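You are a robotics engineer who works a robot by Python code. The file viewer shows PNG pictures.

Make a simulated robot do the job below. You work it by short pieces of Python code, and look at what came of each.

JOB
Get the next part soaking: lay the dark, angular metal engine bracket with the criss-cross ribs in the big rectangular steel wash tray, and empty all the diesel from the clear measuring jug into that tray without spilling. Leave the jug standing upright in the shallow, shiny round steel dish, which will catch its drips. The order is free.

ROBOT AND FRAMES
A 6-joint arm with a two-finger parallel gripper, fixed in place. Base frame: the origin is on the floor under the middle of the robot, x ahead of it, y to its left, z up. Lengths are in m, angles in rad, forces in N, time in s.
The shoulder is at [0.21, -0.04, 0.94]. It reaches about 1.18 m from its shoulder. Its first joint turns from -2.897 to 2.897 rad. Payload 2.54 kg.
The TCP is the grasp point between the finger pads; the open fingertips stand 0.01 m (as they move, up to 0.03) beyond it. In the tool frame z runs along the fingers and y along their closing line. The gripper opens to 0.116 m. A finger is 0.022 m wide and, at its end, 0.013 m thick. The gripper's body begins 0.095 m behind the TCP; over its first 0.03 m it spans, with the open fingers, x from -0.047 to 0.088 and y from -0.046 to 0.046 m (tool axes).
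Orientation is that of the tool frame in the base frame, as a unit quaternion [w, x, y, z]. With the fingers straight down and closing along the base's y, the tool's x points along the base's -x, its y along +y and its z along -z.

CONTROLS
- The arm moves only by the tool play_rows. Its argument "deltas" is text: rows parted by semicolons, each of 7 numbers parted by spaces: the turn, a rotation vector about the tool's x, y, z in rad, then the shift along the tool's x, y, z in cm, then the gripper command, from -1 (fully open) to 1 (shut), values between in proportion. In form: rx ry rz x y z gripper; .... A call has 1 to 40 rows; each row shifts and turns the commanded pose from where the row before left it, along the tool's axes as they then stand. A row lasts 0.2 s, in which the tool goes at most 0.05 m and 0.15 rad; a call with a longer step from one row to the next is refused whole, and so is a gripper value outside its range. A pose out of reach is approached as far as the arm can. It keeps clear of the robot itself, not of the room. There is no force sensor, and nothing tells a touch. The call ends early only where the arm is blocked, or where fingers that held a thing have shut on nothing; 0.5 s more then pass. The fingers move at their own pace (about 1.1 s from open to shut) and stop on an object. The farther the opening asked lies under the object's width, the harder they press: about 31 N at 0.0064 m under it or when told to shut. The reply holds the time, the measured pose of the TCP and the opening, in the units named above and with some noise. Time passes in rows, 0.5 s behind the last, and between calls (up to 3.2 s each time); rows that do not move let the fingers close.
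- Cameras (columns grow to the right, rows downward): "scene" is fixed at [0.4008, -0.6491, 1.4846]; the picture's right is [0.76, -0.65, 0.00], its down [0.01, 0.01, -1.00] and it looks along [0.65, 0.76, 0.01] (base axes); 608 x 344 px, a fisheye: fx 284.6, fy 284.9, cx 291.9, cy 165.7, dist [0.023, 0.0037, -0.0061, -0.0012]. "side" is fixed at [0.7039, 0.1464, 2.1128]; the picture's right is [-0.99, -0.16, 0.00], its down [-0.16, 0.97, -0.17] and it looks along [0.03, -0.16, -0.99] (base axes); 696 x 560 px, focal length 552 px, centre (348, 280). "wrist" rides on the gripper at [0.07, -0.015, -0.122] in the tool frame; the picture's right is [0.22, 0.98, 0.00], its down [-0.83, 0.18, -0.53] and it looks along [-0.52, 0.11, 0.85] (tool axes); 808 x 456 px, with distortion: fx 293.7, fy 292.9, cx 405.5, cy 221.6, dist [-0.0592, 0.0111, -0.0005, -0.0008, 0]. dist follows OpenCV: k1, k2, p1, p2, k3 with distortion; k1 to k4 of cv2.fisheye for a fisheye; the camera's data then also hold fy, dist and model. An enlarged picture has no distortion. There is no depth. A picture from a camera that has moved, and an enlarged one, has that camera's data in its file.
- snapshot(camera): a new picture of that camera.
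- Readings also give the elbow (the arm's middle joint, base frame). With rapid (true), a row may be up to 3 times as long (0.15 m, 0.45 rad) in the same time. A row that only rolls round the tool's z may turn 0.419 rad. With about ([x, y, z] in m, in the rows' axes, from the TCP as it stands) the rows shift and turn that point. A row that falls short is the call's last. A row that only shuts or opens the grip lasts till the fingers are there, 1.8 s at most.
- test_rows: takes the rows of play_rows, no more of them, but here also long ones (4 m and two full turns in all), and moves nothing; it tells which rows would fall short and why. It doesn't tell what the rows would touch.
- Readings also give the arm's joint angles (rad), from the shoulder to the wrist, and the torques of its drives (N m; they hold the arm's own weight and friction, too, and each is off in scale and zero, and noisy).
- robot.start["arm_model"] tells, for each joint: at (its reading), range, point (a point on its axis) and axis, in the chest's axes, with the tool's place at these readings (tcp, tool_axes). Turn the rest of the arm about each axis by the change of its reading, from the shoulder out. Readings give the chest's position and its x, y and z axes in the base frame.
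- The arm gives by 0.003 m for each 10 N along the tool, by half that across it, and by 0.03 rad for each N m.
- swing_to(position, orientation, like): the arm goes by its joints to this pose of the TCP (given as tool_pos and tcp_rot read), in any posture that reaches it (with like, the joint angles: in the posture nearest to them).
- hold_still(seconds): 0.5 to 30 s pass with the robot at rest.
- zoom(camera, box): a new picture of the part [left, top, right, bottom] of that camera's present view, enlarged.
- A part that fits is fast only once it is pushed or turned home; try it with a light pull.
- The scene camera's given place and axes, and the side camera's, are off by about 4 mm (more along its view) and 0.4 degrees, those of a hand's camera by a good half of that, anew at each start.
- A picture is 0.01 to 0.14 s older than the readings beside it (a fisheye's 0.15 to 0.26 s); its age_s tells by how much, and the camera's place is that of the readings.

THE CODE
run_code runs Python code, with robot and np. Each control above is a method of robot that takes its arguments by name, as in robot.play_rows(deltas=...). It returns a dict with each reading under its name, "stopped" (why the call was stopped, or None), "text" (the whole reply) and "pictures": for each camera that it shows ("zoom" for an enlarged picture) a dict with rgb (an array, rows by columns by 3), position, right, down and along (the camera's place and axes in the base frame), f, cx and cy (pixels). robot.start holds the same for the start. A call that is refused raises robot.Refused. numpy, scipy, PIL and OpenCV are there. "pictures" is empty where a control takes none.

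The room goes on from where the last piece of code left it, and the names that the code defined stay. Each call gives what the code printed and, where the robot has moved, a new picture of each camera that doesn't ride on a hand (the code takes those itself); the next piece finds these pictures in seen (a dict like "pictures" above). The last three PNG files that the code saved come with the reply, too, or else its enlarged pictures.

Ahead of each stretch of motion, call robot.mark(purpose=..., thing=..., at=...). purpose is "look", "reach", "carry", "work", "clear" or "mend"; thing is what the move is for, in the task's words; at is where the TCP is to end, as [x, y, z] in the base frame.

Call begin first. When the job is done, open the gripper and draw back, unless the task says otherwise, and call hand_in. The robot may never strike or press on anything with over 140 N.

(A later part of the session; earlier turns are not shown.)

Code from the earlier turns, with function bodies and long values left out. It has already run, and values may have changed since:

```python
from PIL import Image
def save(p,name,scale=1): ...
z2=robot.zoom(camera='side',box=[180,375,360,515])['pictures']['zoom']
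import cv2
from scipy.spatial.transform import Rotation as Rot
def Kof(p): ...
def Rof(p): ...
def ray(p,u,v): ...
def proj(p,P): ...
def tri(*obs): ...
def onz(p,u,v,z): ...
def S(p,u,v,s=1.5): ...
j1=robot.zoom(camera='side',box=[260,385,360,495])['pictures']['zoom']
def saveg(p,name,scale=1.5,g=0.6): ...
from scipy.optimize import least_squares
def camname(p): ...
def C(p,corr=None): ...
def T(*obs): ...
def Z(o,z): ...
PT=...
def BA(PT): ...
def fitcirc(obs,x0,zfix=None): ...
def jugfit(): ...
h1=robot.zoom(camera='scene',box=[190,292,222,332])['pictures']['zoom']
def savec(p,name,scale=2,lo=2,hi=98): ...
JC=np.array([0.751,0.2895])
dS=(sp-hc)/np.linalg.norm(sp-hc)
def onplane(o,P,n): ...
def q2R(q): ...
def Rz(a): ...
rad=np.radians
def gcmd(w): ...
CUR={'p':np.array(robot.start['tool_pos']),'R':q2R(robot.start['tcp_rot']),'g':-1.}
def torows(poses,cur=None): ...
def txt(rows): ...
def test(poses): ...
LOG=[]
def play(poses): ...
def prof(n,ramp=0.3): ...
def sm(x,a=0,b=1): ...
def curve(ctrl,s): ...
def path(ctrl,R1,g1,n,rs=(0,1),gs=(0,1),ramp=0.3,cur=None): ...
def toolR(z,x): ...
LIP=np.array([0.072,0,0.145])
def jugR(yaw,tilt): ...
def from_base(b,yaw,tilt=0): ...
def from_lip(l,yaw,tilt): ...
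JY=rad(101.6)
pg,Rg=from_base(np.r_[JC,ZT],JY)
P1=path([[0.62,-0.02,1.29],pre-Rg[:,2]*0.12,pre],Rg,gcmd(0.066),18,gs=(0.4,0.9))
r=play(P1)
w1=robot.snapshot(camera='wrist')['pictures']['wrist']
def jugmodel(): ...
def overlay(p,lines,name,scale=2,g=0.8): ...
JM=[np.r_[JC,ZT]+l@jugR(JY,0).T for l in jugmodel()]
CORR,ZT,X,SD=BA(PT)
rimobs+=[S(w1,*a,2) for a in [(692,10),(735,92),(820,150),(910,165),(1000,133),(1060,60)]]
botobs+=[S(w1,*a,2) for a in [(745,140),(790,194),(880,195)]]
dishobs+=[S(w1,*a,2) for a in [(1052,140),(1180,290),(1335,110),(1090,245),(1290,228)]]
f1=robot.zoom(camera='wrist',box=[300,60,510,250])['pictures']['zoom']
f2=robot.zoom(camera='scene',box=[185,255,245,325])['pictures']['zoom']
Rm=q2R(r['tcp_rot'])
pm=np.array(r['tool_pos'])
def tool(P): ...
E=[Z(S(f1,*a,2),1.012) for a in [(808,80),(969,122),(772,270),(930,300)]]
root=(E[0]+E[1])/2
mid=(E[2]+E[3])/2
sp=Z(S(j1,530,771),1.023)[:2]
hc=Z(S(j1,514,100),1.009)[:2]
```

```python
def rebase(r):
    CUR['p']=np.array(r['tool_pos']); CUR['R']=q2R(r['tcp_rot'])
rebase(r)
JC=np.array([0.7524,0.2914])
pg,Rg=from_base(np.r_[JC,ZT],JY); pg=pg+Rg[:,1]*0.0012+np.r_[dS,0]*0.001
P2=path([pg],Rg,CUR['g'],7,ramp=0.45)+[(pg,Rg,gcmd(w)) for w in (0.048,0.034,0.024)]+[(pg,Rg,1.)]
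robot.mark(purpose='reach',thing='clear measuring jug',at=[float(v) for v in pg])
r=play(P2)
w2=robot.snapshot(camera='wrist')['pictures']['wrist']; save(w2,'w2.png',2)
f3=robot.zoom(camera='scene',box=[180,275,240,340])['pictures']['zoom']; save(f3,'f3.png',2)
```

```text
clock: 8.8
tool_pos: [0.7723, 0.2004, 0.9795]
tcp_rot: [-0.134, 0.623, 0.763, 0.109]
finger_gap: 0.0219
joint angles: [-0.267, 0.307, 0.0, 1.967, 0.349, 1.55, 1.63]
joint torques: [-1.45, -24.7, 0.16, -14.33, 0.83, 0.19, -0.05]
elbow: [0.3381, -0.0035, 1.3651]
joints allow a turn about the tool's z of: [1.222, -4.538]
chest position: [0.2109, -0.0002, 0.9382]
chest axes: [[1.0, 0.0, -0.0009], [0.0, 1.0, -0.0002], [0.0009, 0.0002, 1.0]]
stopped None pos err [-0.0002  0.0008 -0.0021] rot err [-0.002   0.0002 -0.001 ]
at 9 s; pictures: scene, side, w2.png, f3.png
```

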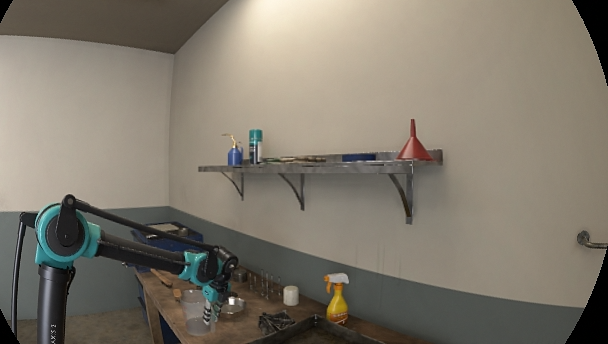

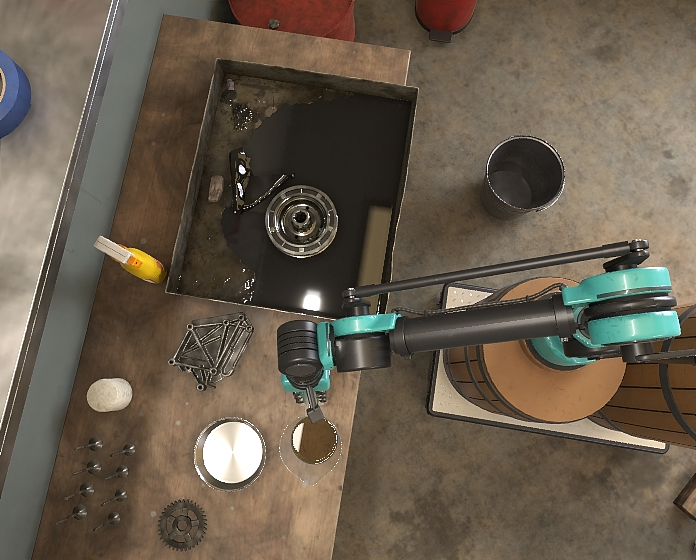

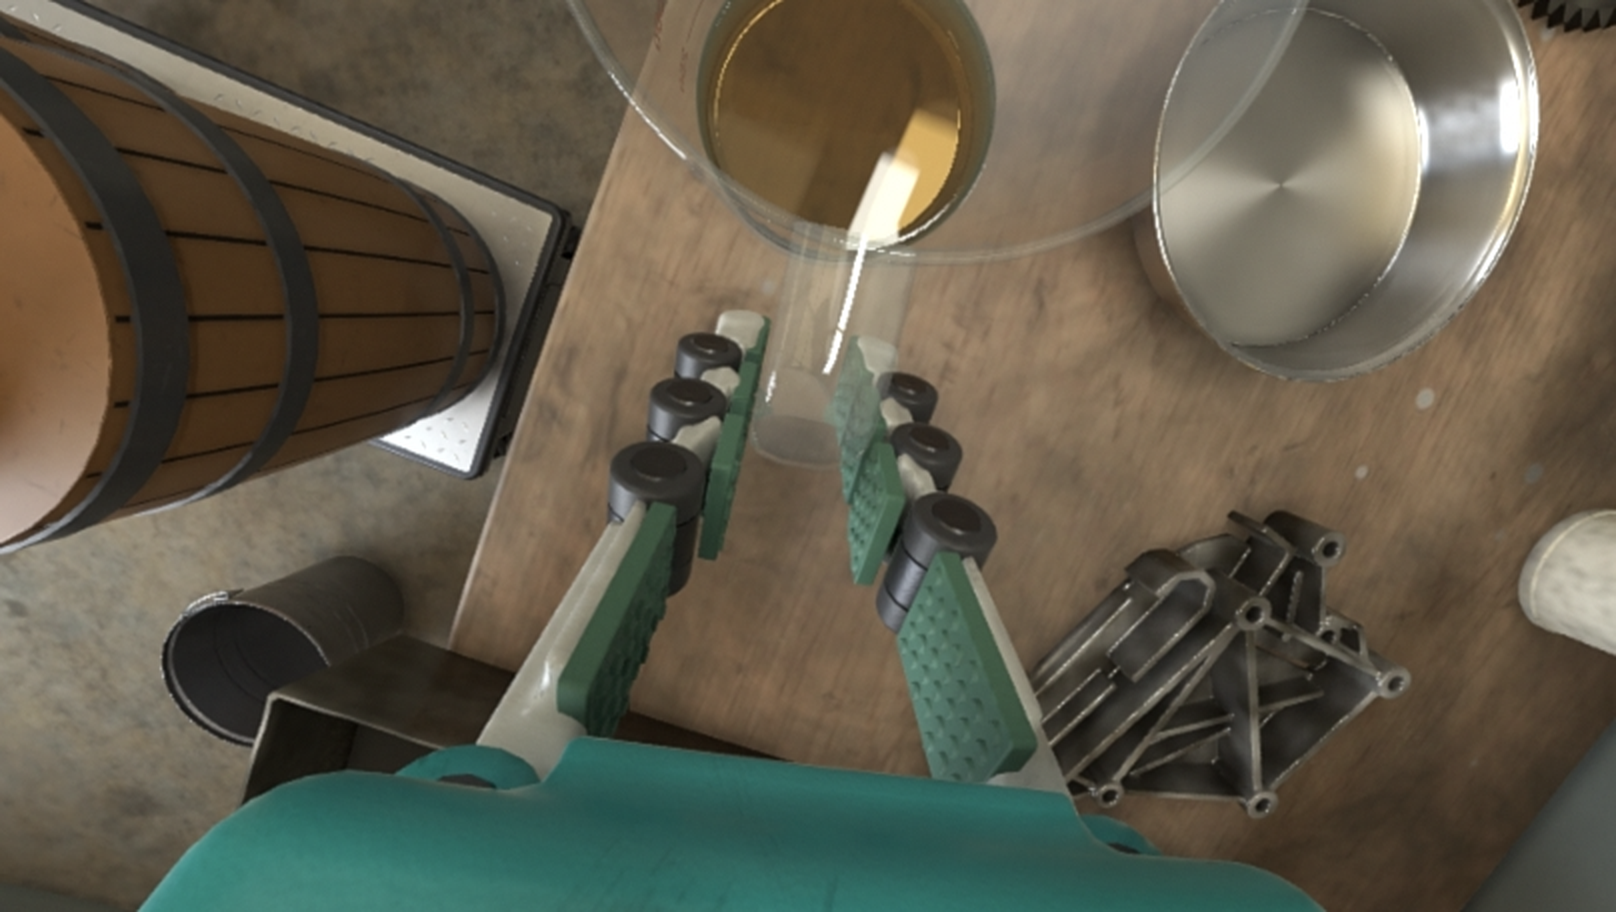

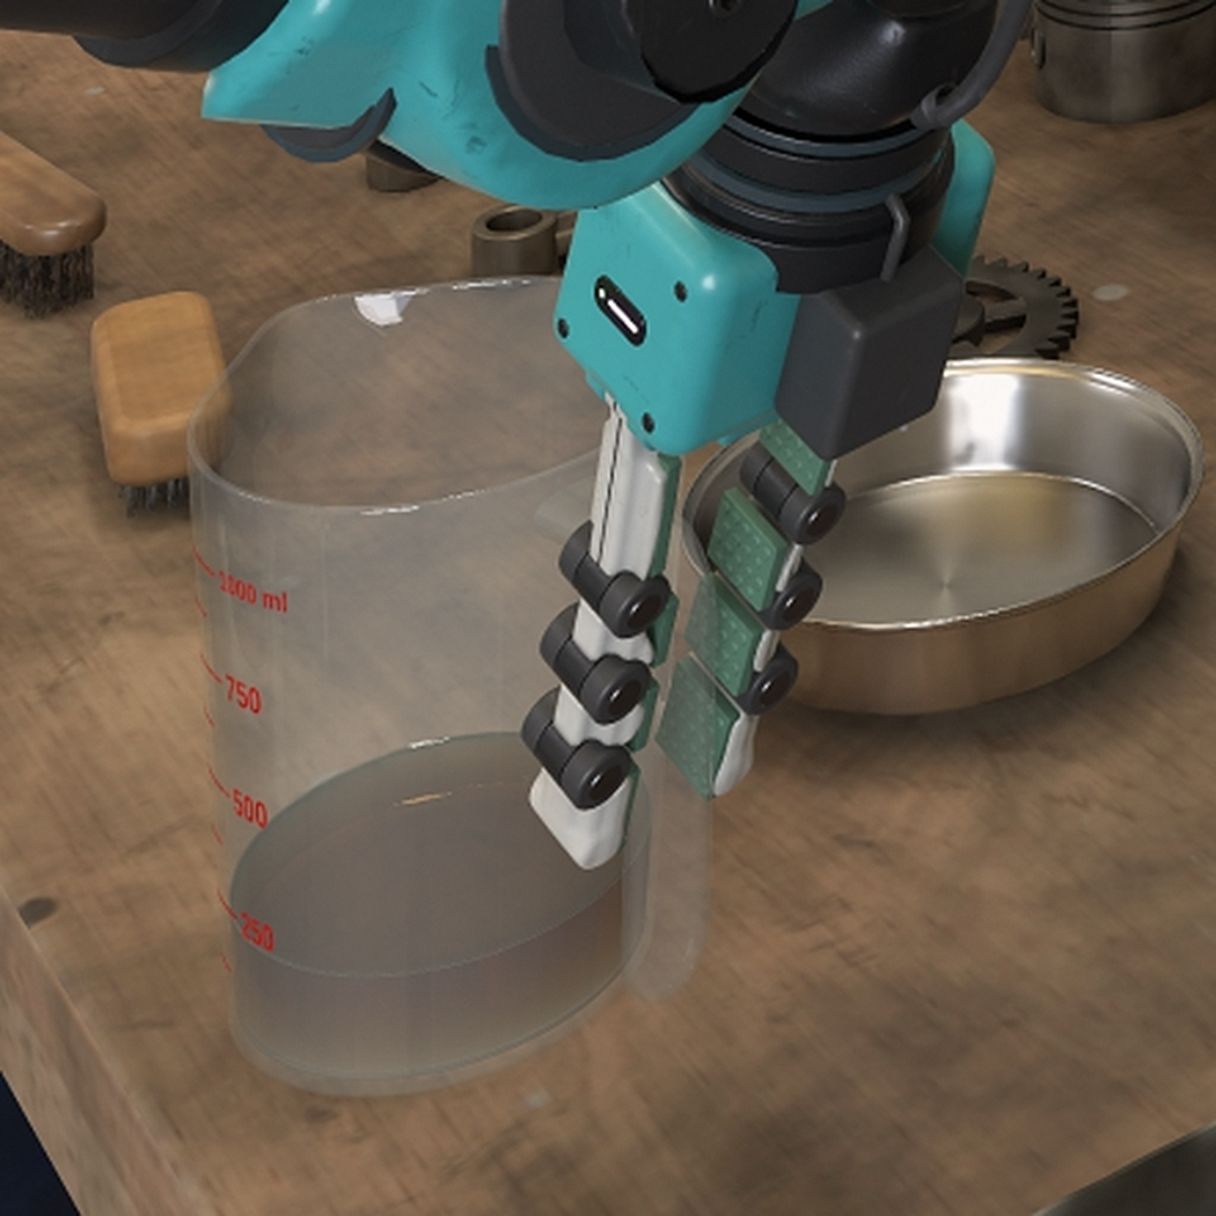

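```python
rebase(r); rG=r
p_jt=jugR(JY,0).T@(CUR['p']-np.r_[JC,ZT]); R_jt=jugR(JY,0).T@CUR['R']; print(p_jt)
up=CUR['p']+[0,0,0.05]
robot.mark(purpose='carry',thing='clear measuring jug',at=[float(v) for v in up])
r=play(path([up],CUR['R'],1.,5,ramp=0.5))
w3=robot.snapshot(camera='wrist')['pictures']['wrist']; save(w3,'w3.png',2)
f4=robot.zoom(camera='scene',box=[180,275,240,340])['pictures']['zoom']
def jugnow(r):
    R=q2R(r['tcp_rot'])@R_jt.T; return np.array(r['tool_pos'])-R@p_jt,R
b,R=jugnow(r); overlay(f4,[b+l@R.T for l in jugmodel()],'f4.png')
```

```text
[-0.0931 -0.0012  0.1009]
clock: 10.1
tool_pos: [0.7698, 0.1991, 1.031]
tcp_rot: [-0.134, 0.622, 0.764, 0.109]
finger_gap: 0.0219
joint angles: [-0.267, 0.267, 0.0, 1.841, 0.347, 1.552, 1.63]
joint torques: [-1.27, -24.12, 0.34, -15.23, 0.8, -0.08, -0.03]
elbow: [0.3255, -0.0096, 1.3656]
joints allow a turn about the tool's z of: [1.222, -4.538]
chest position: [0.2109, -0.0002, 0.9382]
chest axes: [[1.0, 0.0, -0.0009], [0.0, 1.0, -0.0003], [0.0009, 0.0003, 1.0]]
stopped None pos err [-0.0025 -0.0013  0.0015] rot err [ 0.     -0.0005  0.0028]
at 10 s; pictures: scene, side, w3.png, f4.png
```

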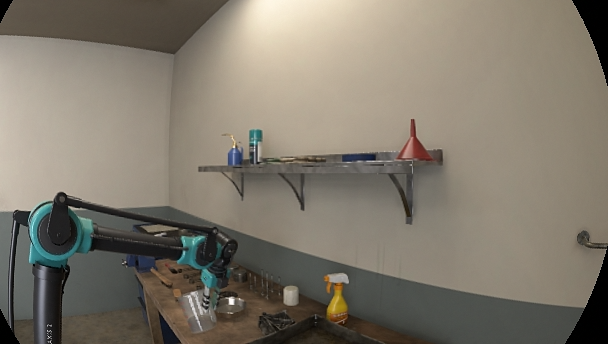

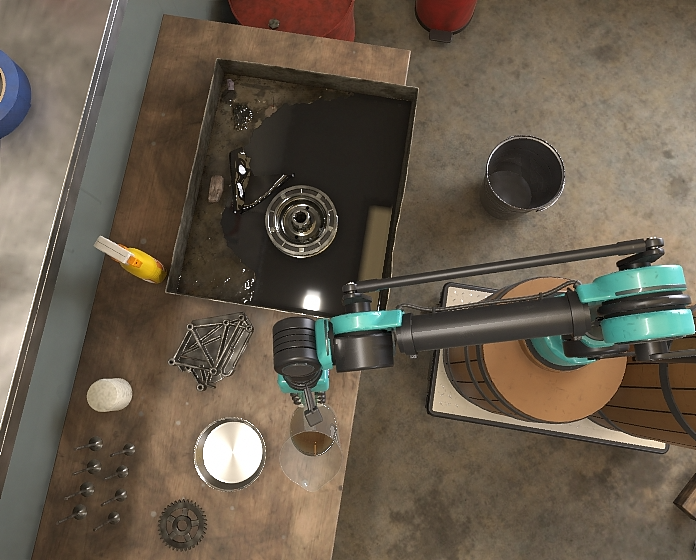

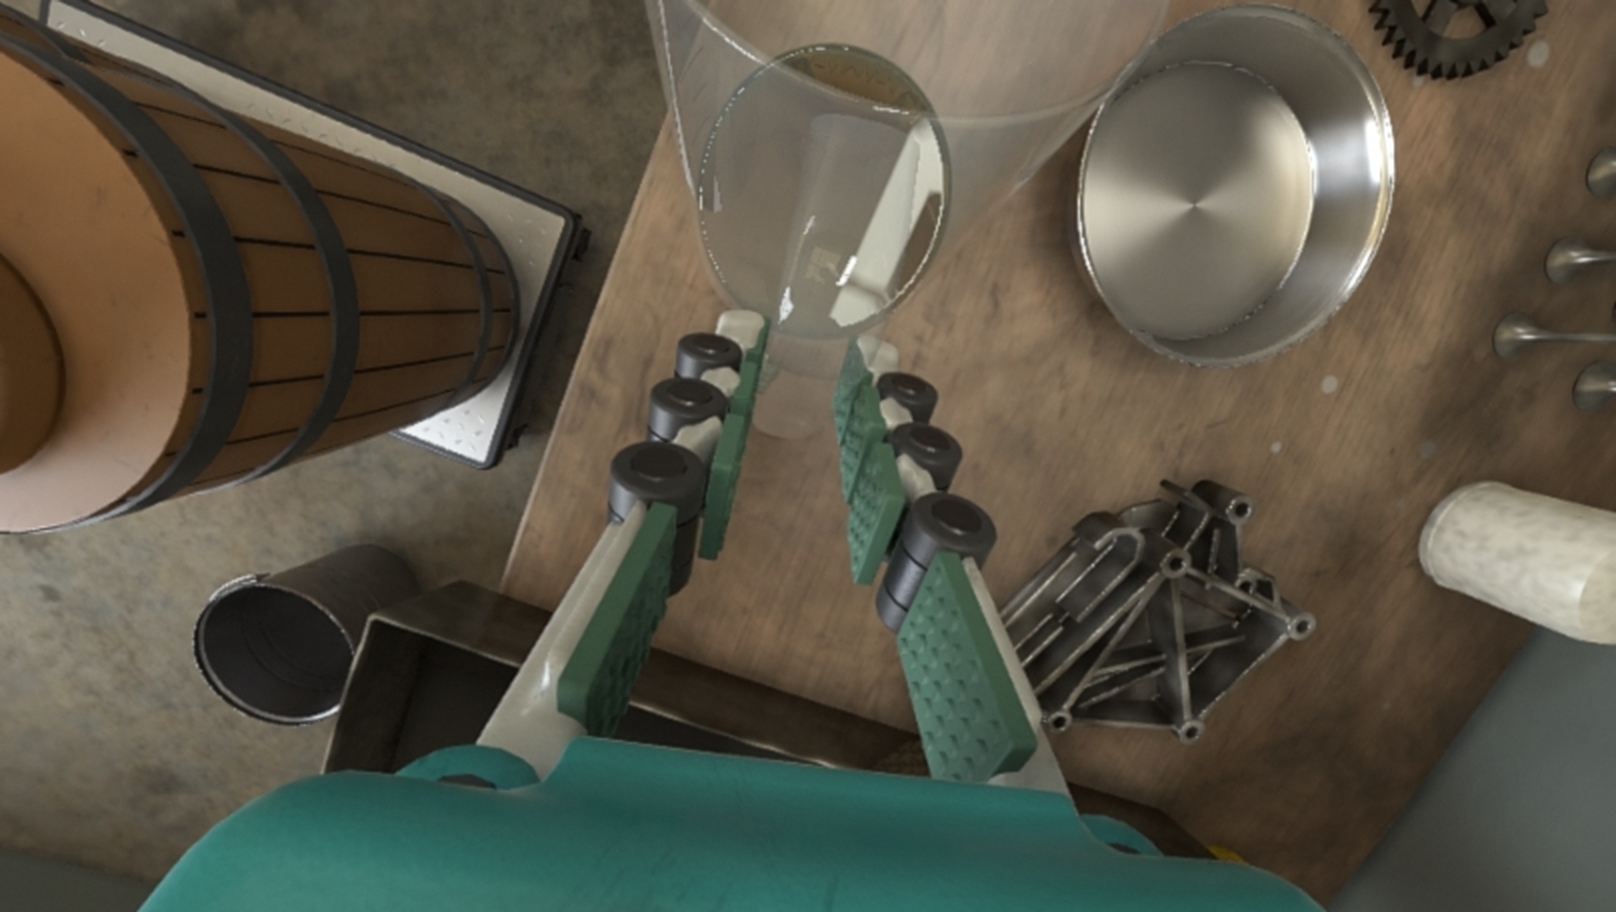

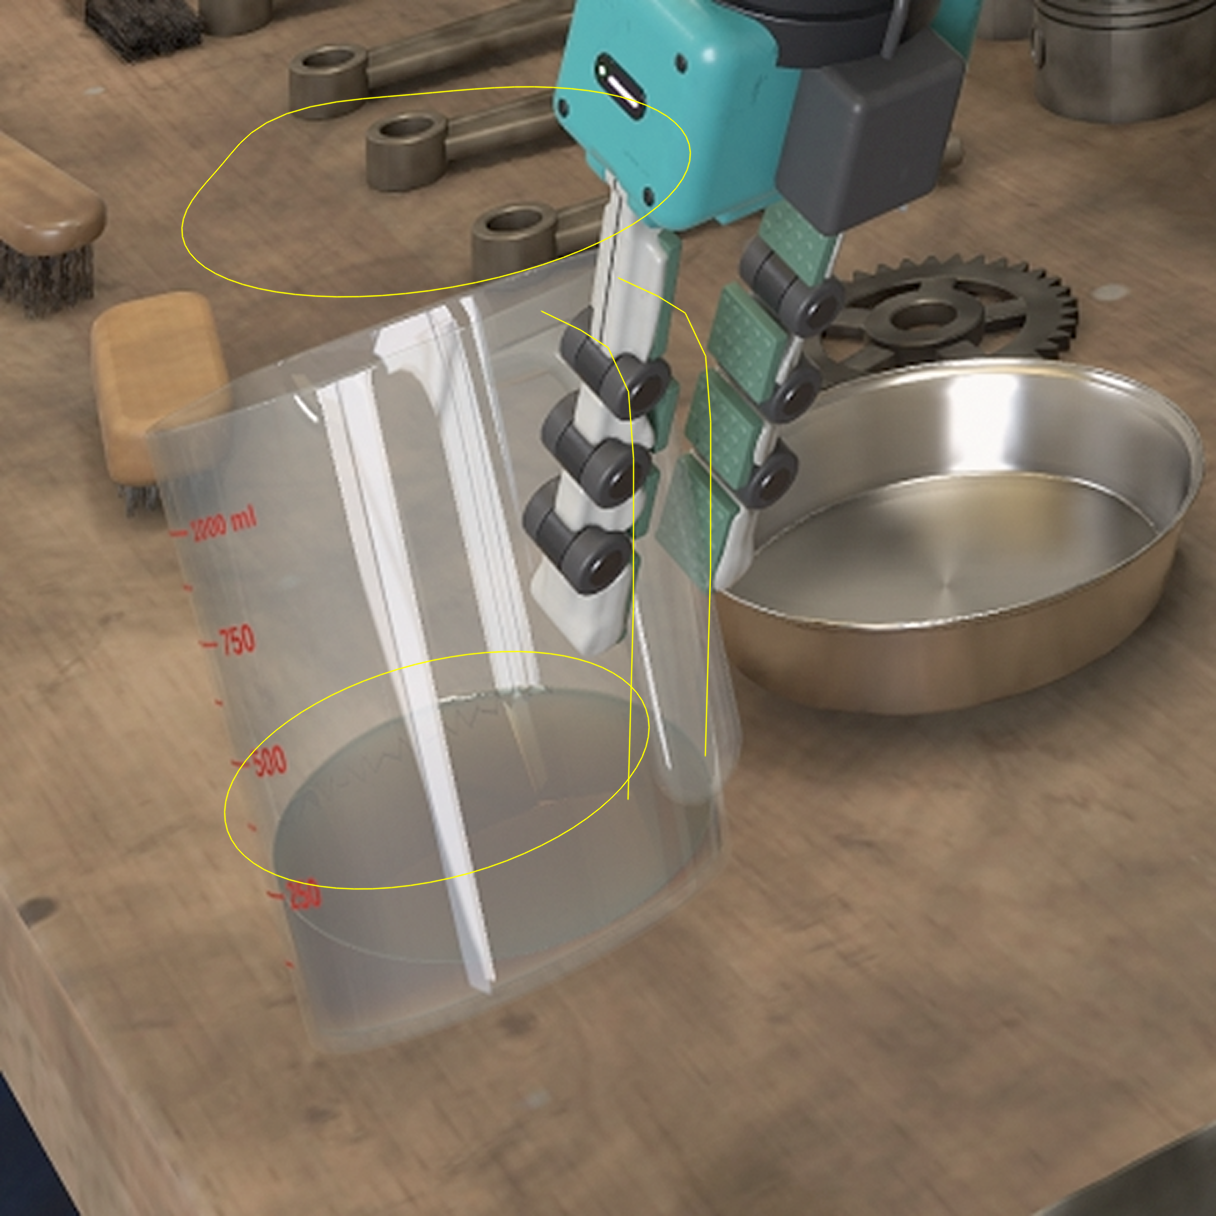

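```python
j3=robot.zoom(camera='side',box=[260,385,360,495])['pictures']['zoom']; savec(j3,'j3.png',2,1,99)
f5=robot.zoom(camera='wrist',box=[290,40,520,310])['pictures']['zoom']; save(f5,'f5.png',2)
f6=robot.zoom(camera='scene',box=[180,280,232,340])['pictures']['zoom']; savec(f6,'f6.png',2,1,99)
```

```text
at 10 s; pictures: j3.png, f5.png, f6.png
```

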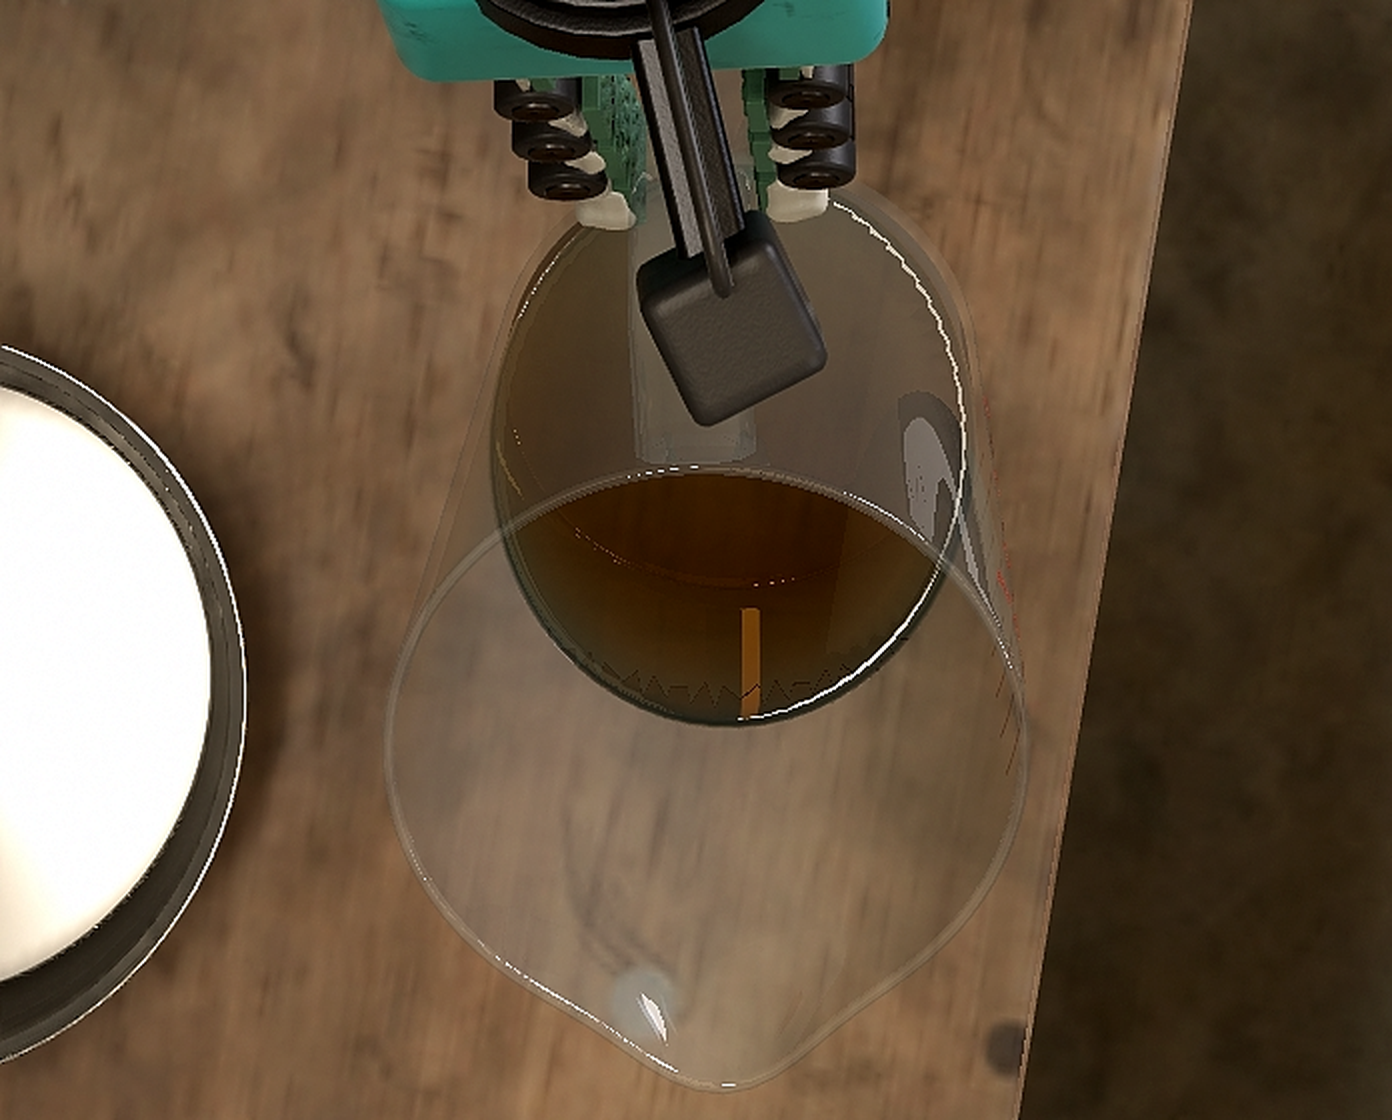

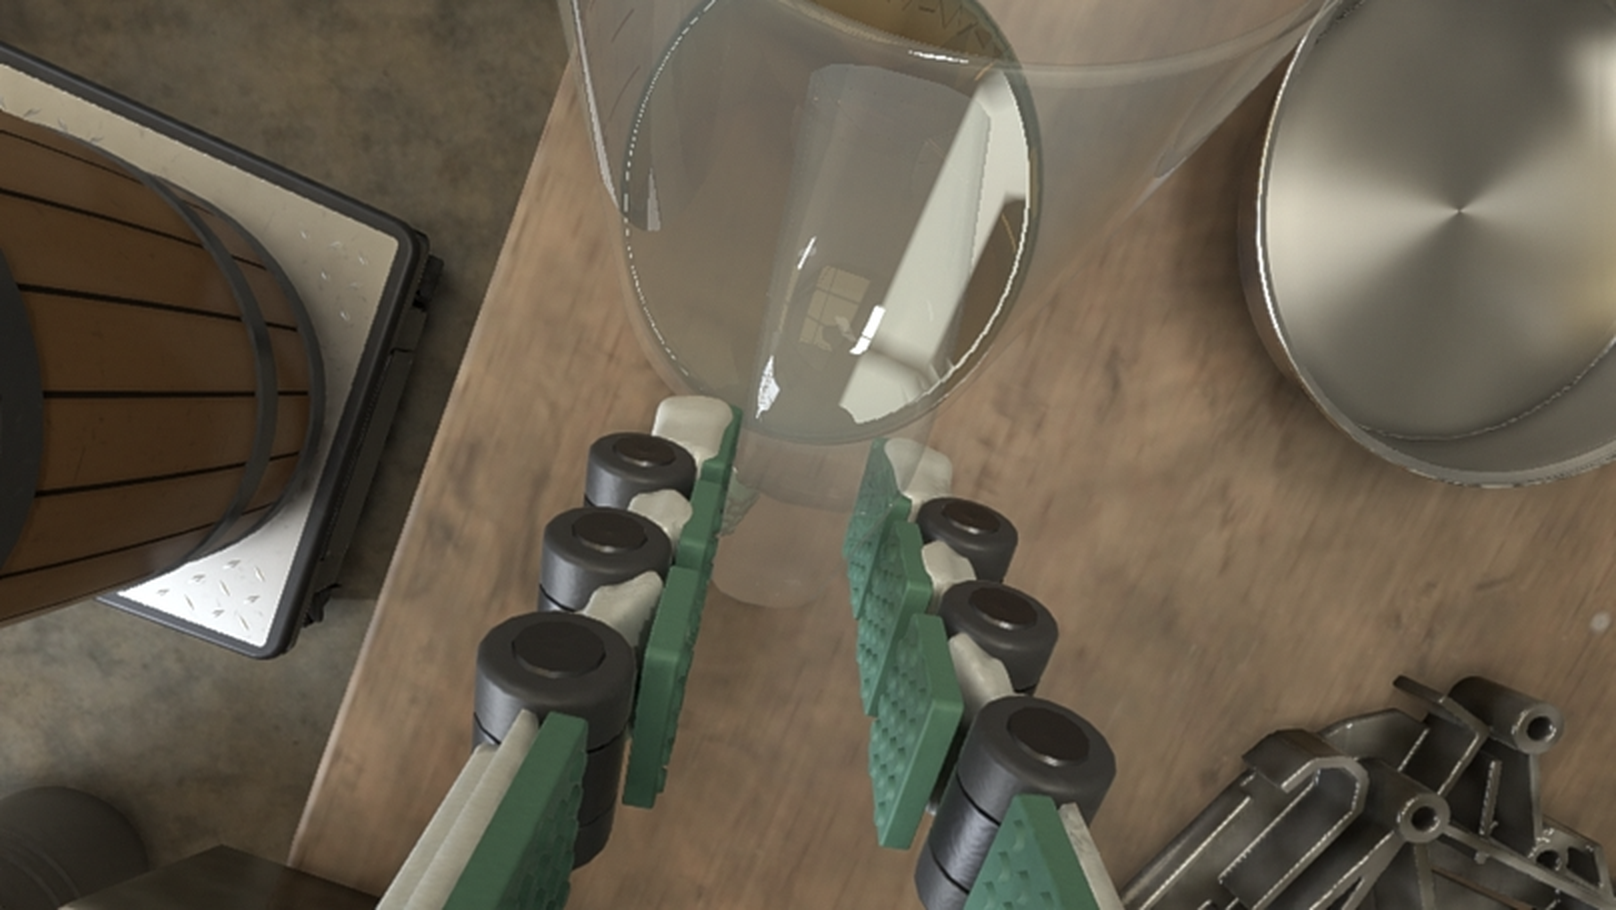

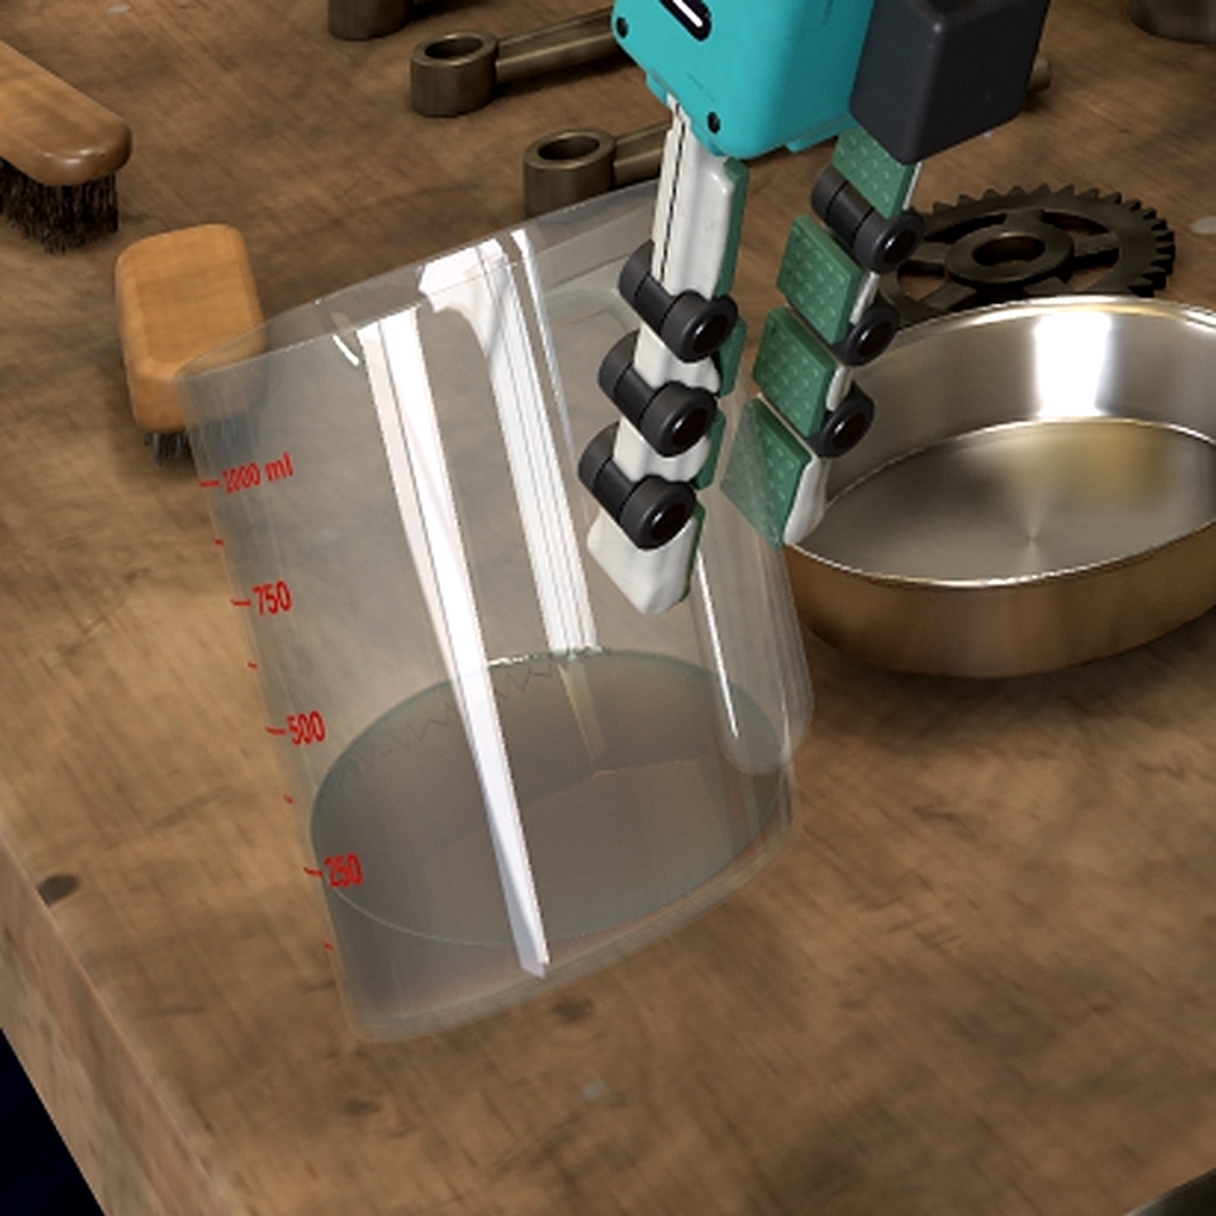

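```python
R0=jugR(JY,0); b0=np.r_[JC,ZT]
rimpx=[(286,470),(290,420),(308,370),(340,315),(380,273),(425,246),(470,230),(515,225),(560,226),(610,240),(660,266),(705,305),(737,350),(757,415),(763,480),(759,520),(747,560),(725,607),(690,650),(645,692),(605,728),(575,755),(550,768),(530,772),(505,767),(475,750),(440,722),(400,690),(360,654),(325,610),(299,560)]
RIM=np.array([R0.T@(Z(S(j1,*a),ZT+0.1447)-b0) for a in rimpx]); ang=np.arctan2(RIM[:,1],RIM[:,0]); o=np.argsort(ang)
from scipy.interpolate import CubicSpline
rr=np.linalg.norm(RIM[o,:2],axis=1); cs=CubicSpline(np.r_[ang[o],ang[o][0]+2*np.pi],np.r_[rr,rr[0]],bc_type='periodic')
th=np.linspace(-np.pi,np.pi,721); RIMC=np.c_[cs(th)*np.cos(th),cs(th)*np.sin(th),th*0+0.1447]; BOTC=np.c_[.05*np.cos(th),.05*np.sin(th),th*0]
HND=jugmodel()[2:]
def jugmodel(): return [RIMC,BOTC]+HND
def fitjug(rim,bot,b,R,pts=(),prior=(0.05,0.5)):
    rs=[(ray(C(o[0]),o[1],o[2]),RIMC) for o in rim]+[(ray(C(o[0]),o[1],o[2]),BOTC) for o in bot]
    ps=[(ray(C(o[0]),o[1],o[2]),P) for o,P in pts]
    def res(x):
        Q=R@Rot.from_rotvec(x[3:]).as_matrix(); out=[]
        for (a,d),M in rs: out.append(np.linalg.norm(np.cross(b+x[:3]+M@Q.T-a,d),axis=1).min()/0.001)
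        for (a,d),P in ps: out+=list(np.cross(b+x[:3]+Q@P-a,d)/0.0015)
        return np.r_[out,x[:3]/prior[0],x[3:]/prior[1]]
    s=least_squares(res,np.zeros(6),x_scale=[.01]*3+[.1]*3); print('rms',np.sqrt(np.mean(s.fun**2)))
    return b+s.x[:3],R@Rot.from_rotvec(s.x[3:]).as_matrix()
b,R=jugnow(r); piv=np.array([-.095,0,.08]); Rt=R@Rot.from_rotvec([0,rad(25),0]).as_matrix()
bf,Rf=fitjug([S(j3,*a,2) for a in [(384,760),(430,600),(560,495),(700,465),(860,494),(990,610),(1028,740),(970,915),(440,905)]]+[S(w3,*a,2) for a in [(690,8),(770,62),(900,112),(1000,122),(1090,102)]]+[S(f6,*a,2) for a in [(178,377),(330,292),(500,228),(640,184)]],
  [S(f6,*a,2) for a in [(362,1035),(400,1042),(520,1005),(700,918),(790,850)]],b+R@piv-Rt@piv,Rt,[(S(j3,722,1092,2),LIP)])
print('base',bf,'rot',np.degrees(Rot.from_matrix(R.T@Rf).as_rotvec()),'lowest',(bf+BOTC@Rf.T)[:,2].min(),'edge',bf+Rf@[.05,0,0])
D=R.T@Rf; t=R.T@(bf-b); M=(np.eye(3)-D)[np.ix_([0,2],[0,2])]; pv=np.linalg.solve(M,t[[0,2]]); pv=np.array([pv[0],0,pv[1]]); print('pivot in jug',pv,'in tool',R_jt.T@(pv-p_jt))
Rm=q2R(r['tcp_rot']); pm=np.array(r['tool_pos'])
for a,c in [((875,441),(721,483)),((842,552),(778,547)),((891,499),(749,398)),((897,522),(770,310)),((907,585),(752,372)),((914,615),(797,215)),((928,700),(777,282)),((880,846),(838,342))]:
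    P,e=T(S(f5,*a,2),S(f6,*c,2)); print(tool(P),e)
overlay(f6,[bf+l@Rf.T for l in jugmodel()],'o1.png');overlay(j3,[bf+l@Rf.T for l in jugmodel()],'o2.png')
```

```text
rms 0.48217318900004513
base [0.7597 0.2563 0.8978] rot [-0.7477 23.5843 -1.1531] lowest 0.8778012258354199 edge [0.7515 0.3013 0.8778]
pivot in jug [-0.0948  0.      0.0679] in tool [-0.0128 -0.0012  0.0305]
[0.01   0.0105 0.0301] [0.0003, 0.0003]
[-0.012   0.0104  0.0303] [0.0, 0.0]
[0.0099 0.012  0.0081] [0.0001, 0.0001]
[ 0.014   0.0124 -0.0109] [0.0028, 0.0028]
[ 0.0055  0.0115 -0.0046] [0.0039, 0.0039]
[ 0.0145  0.0131 -0.0347] [0.0037, 0.0037]
[ 0.0048  0.0118 -0.0294] [0.0043, 0.0043]
[-0.018   0.0118 -0.0308] [0.0045, 0.0045]
at 10 s; pictures: o1.png, o2.png
```

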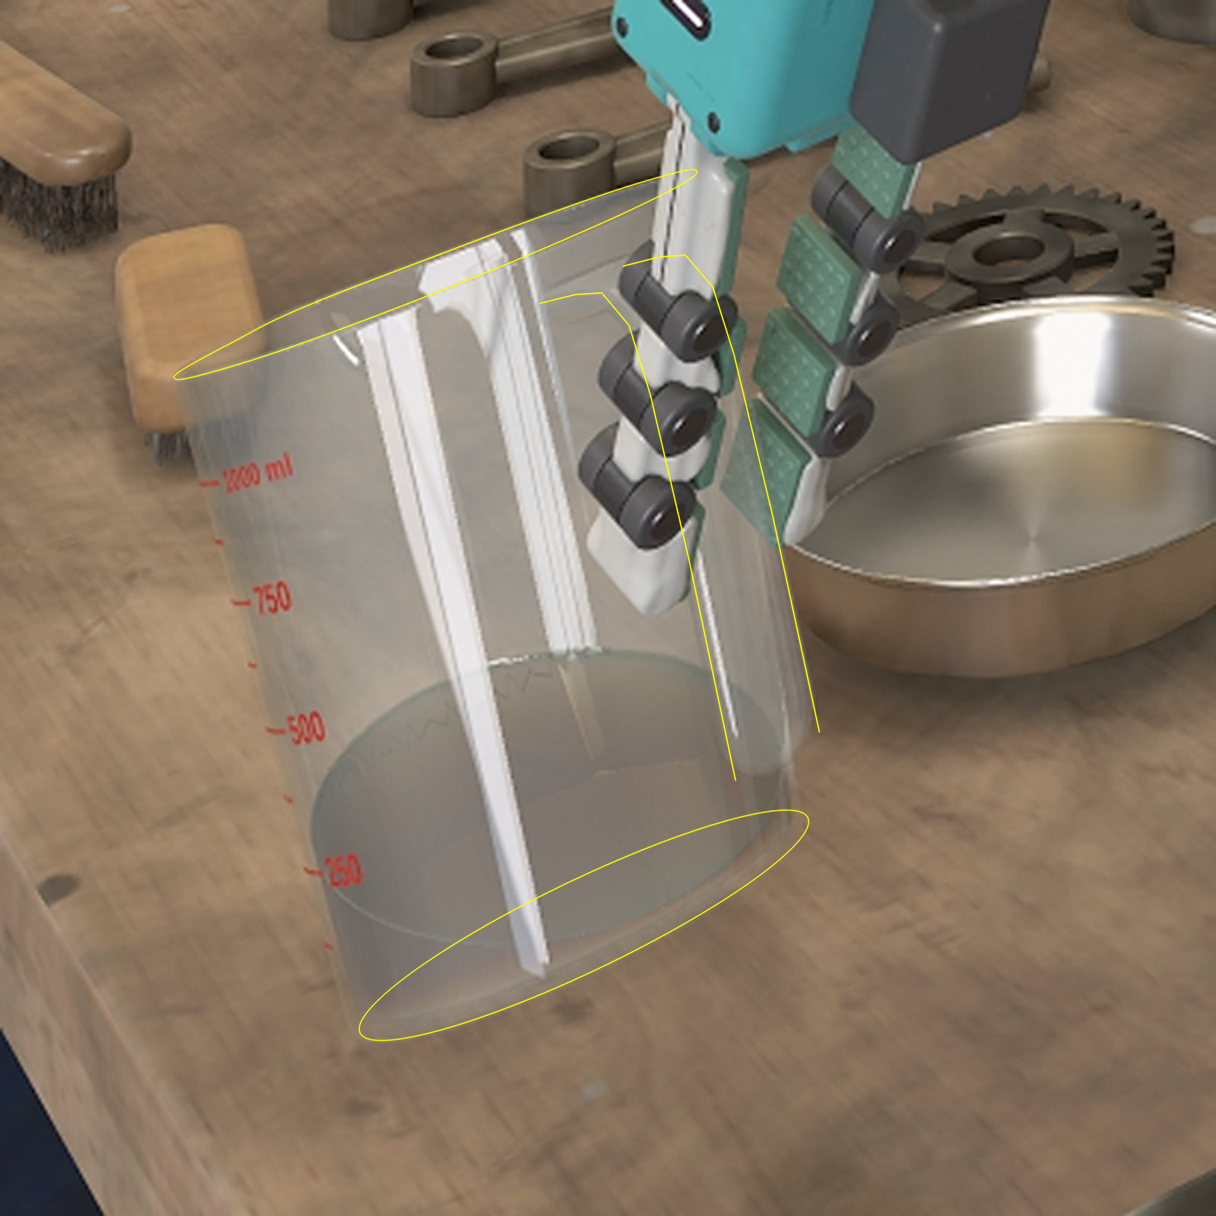

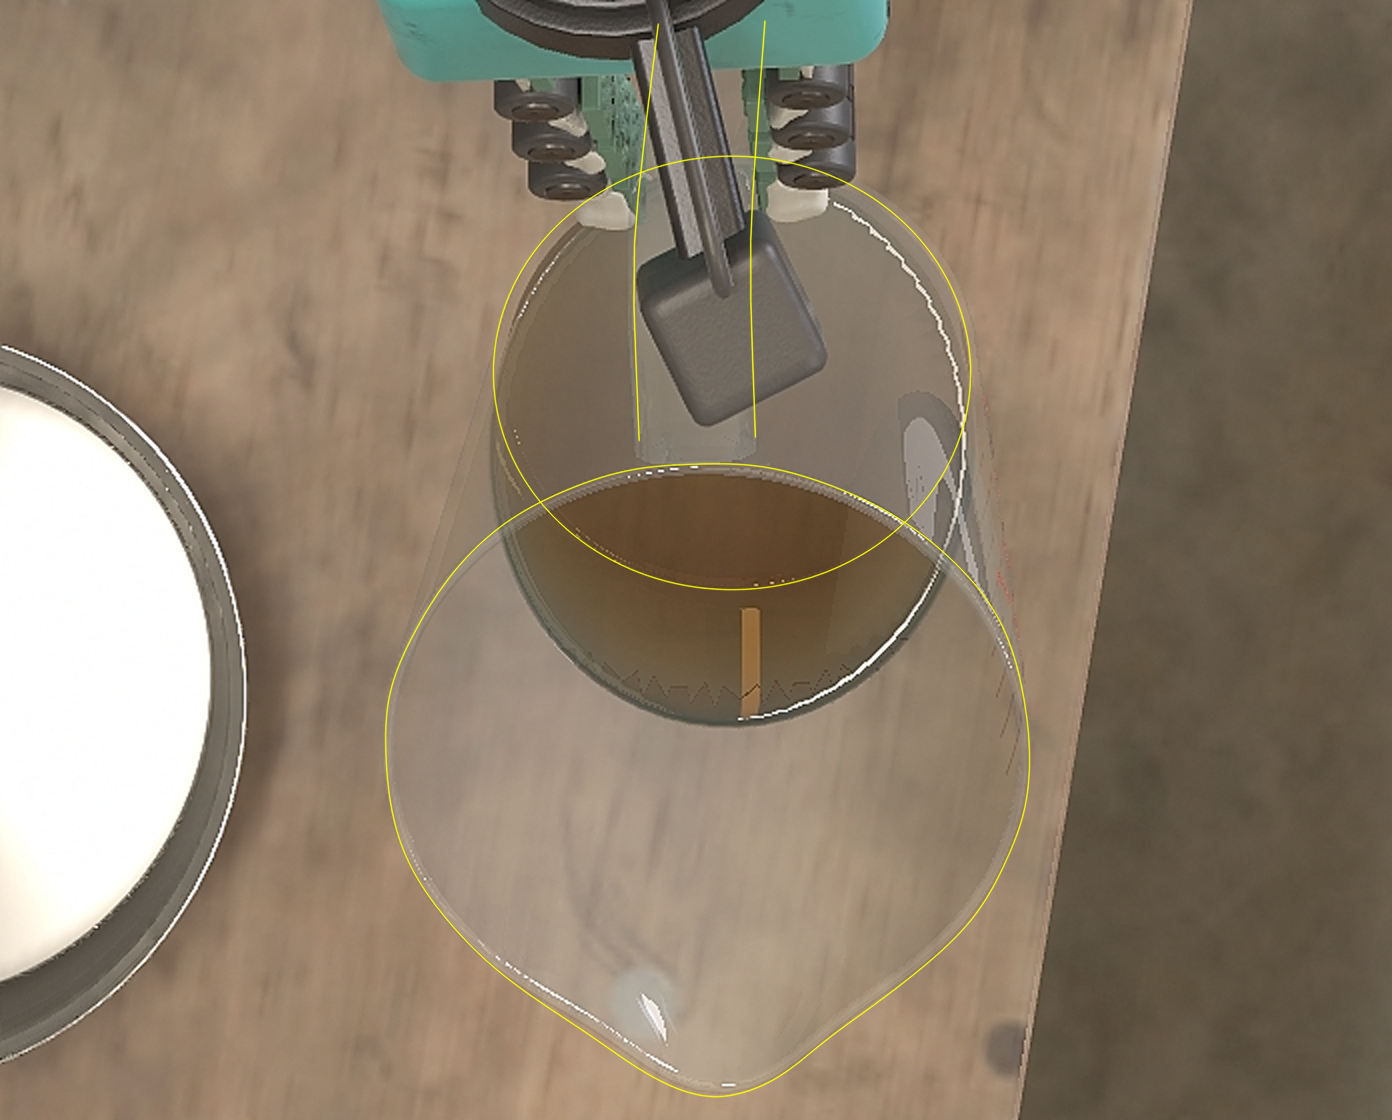

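```python
SH=np.array([0.2103,-0.0402,0.9391]); L1,L2,OFF,L3=0.4453,0.4849,0.4038,0.245
def Ry(a): return Rot.from_rotvec([0,a,0]).as_matrix()
def fk(q): # q0,q1,phi,q4,q5,q6
    B=Rz(-q[0]); e=SH+B@Ry(q[1])@[0,0,L1]; w=e+B@Ry(q[2])@[0,0,L2]
    R=B@Ry(q[2]+OFF)@Rz(q[3])@Ry(q[4])@Rz(q[5]); return w+R[:,2]*L3,R,w,e
def ik(p,R,sgn):
    w=p-R[:,2]*L3-SH; q0=-np.arctan2(w[1],w[0]); h=np.hypot(w[0],w[1]); D=np.hypot(h,w[2]); a=np.arctan2(h,w[2])
    q1=a-np.arccos((L1**2+D**2-L2**2)/(2*L1*D)); ph=a+np.arccos((L2**2+D**2-L1**2)/(2*L2*D))
    M=(Rz(-q0)@Ry(ph+OFF)).T@R; q5=sgn*np.arccos(M[2,2])
    return np.array([q0,q1,ph,np.arctan2(sgn*M[1,2],sgn*M[0,2]),q5,np.arctan2(sgn*M[2,1],-sgn*M[2,0])])
for l in [robot.start]+LOG: print(ik(np.array(l['tool_pos']),q2R(l['tcp_rot']),1),l['joint angles'])
JY2=JY-rad(1.1); edge=bf+Rf@[.05,0,0]; b2_=edge-jugR(JY2,0)@[.05,0,0]; b2_[2]=ZT; print('new base',b2_)
def sidegrip(beta,h=0.09):
    R=toolR([0,-np.cos(beta),-np.sin(beta)],[0,0,-1]); return np.array([-0.0945,0,h])-R[:,2]*0.015,R
for be in (15,22,30):
    pj,Rj=sidegrip(rad(be)); print('beta',be)
    Q=jugR(JY2,0); P=b2_+Q@pj; G=Q@Rj
    print(' pre',P-G[:,2]*0.07,ik(P-G[:,2]*0.07,G,-1)); print(' grasp',P,ik(P,G,-1)); print(' up',ik(P+[0,0,.12],G,-1))
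    print(' mid',ik(np.array([0.77,-0.05,1.0])+jugR(rad(85),0)@pj,jugR(rad(85),0)@Rj,-1))
    for t,z in((0,1.13),(30,1.09),(60,1.03),(90,0.99),(112,0.99)):
        Q=jugR(rad(70),rad(t)); print(' pour',t,ik(np.array([0.80,-0.37,z])+Q@(pj-LIP),Q@Rj,-1))
    Q=jugR(rad(108),0)
    for z in (1.0,.89): print(' dish',ik(np.array([.919,.346,z])+Q@pj,Q@Rj,-1))
    test([(P-G[:,2]*0.09+[0,0,.02],G,1.)])
```

```text
[ 0.4951 -0.3517  1.1685  0.0027  1.5685 -0.4951] [0.494, -0.351, 0.0, 1.068, 0.002, 1.569, -0.496]
[-0.2075  0.2662  1.703   0.3971  1.0674  1.3749] [-0.209, 0.244, 0.0, 1.738, 0.344, 1.569, 1.574]
[-0.268   0.3193  1.8897  0.4569  0.8783  1.3375] [-0.267, 0.307, 0.0, 1.967, 0.349, 1.55, 1.63]
[-0.267   0.2829  1.7897  0.4244  0.9695  1.3873] [-0.267, 0.267, 0.0, 1.841, 0.347, 1.552, 1.63]
new base [0.7606 0.2522 0.8786]
beta 15
 pre [0.6971 0.1443 0.9906] [-0.5077 -0.1557  2.3054  0.4027 -0.9038 -0.1708]
 grasp [0.7636 0.1566 0.9724] [-0.447   0.0405  2.3718  0.313  -0.9577 -0.1143]
 up [-0.447  -0.1704  2.0466  0.427  -0.6536 -0.2769]
 mid [ 0.2659 -0.2851  2.0167 -0.3061 -0.606   0.2074]
 pour 0 [ 0.9329  0.1684  2.0786 -0.8387 -0.798   0.4911]
 pour 30 [ 0.8838  0.092   1.9928 -0.6439 -0.6874 -0.1079]
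 pour 60 [ 0.7593  0.0302  2.0047 -0.2745 -0.7247 -0.8781]
 pour 90 [ 0.5758 -0.0029  2.0601  0.045  -0.8936 -1.599 ]
 pour 112 [ 0.4317 -0.0033  2.0996  0.186  -1.0386 -2.0538]
 dish [-0.4131  0.2484  2.0266  0.1689 -0.6032 -0.1138]
 dish [-0.4131  0.3855  2.2495  0.1304 -0.8238 -0.0632]
1 rows, max step cm 11.23 rad 2.135 every row is in reach
beta 22
 pre [0.7003 0.1449 1.0004] [-0.4942 -0.2057  2.1936  0.4681 -0.6801 -0.2547]
 grasp [0.7641 0.1567 0.9742] [-0.4398 -0.001   2.2872  0.3502 -0.7558 -0.1618]
 up [-0.4398 -0.1815  1.9759  0.5425 -0.4732 -0.3945]
 mid [ 0.2603 -0.2937  1.9465 -0.402  -0.4204  0.3048]
 pour 0 [ 0.922   0.1537  2.0113 -0.9849 -0.6475  0.6397]
 pour 30 [ 0.8465  0.0713  1.9363 -0.6118 -0.5048 -0.1055]
 pour 60 [ 0.6976  0.0147  1.9711 -0.0204 -0.6158 -1.0649]
 pour 90 [ 0.5024  0.0065  2.0601  0.2928 -0.9142 -1.7528]
 pour 112 [ 0.3644  0.0312  2.1262  0.3759 -1.1369 -2.1437]
 dish [-0.4113  0.2411  1.9603  0.2238 -0.4169 -0.1687]
 dish [-0.4113  0.362   2.1817  0.1522 -0.6346 -0.0864]
1 rows, max step cm 10.77 rad 2.063 every row is in reach
beta 30
 pre [0.7054 0.1458 1.0111] [-0.4751 -0.225   2.0876  0.6086 -0.4509 -0.4111]
 grasp [0.765  0.1569 0.9761] [-0.4292 -0.025   2.2008  0.425  -0.5369 -0.246 ]
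 up [-0.4292 -0.1747  1.905   0.8239 -0.2915 -0.6775]
 mid [ 0.2522 -0.283   1.8781 -0.672  -0.2305  0.576 ]
 pour 0 [ 0.9054  0.1526  1.9383 -1.2457 -0.5036  0.902 ]
 pour 30 [ 0.8018  0.0644  1.8751 -0.5546 -0.2969 -0.1282]
 pour 60 [ 0.628   0.0144  1.9349  0.354  -0.5387 -1.3676]
 pour 90 [ 0.4241  0.0334  2.0595  0.5536 -0.9699 -1.907 ]
 pour 112 [ 0.2955  0.0839  2.1528  0.5648 -1.2581 -2.213 ]
 dish [-0.4086  0.2492  1.8867  0.4014 -0.2105 -0.3462]
 dish [-0.4086  0.352   2.1055  0.2013 -0.4205 -0.1369]
1 rows, max step cm 10.25 rad 1.984 every row is in reach
at 10 s; pictures: scene, side
```

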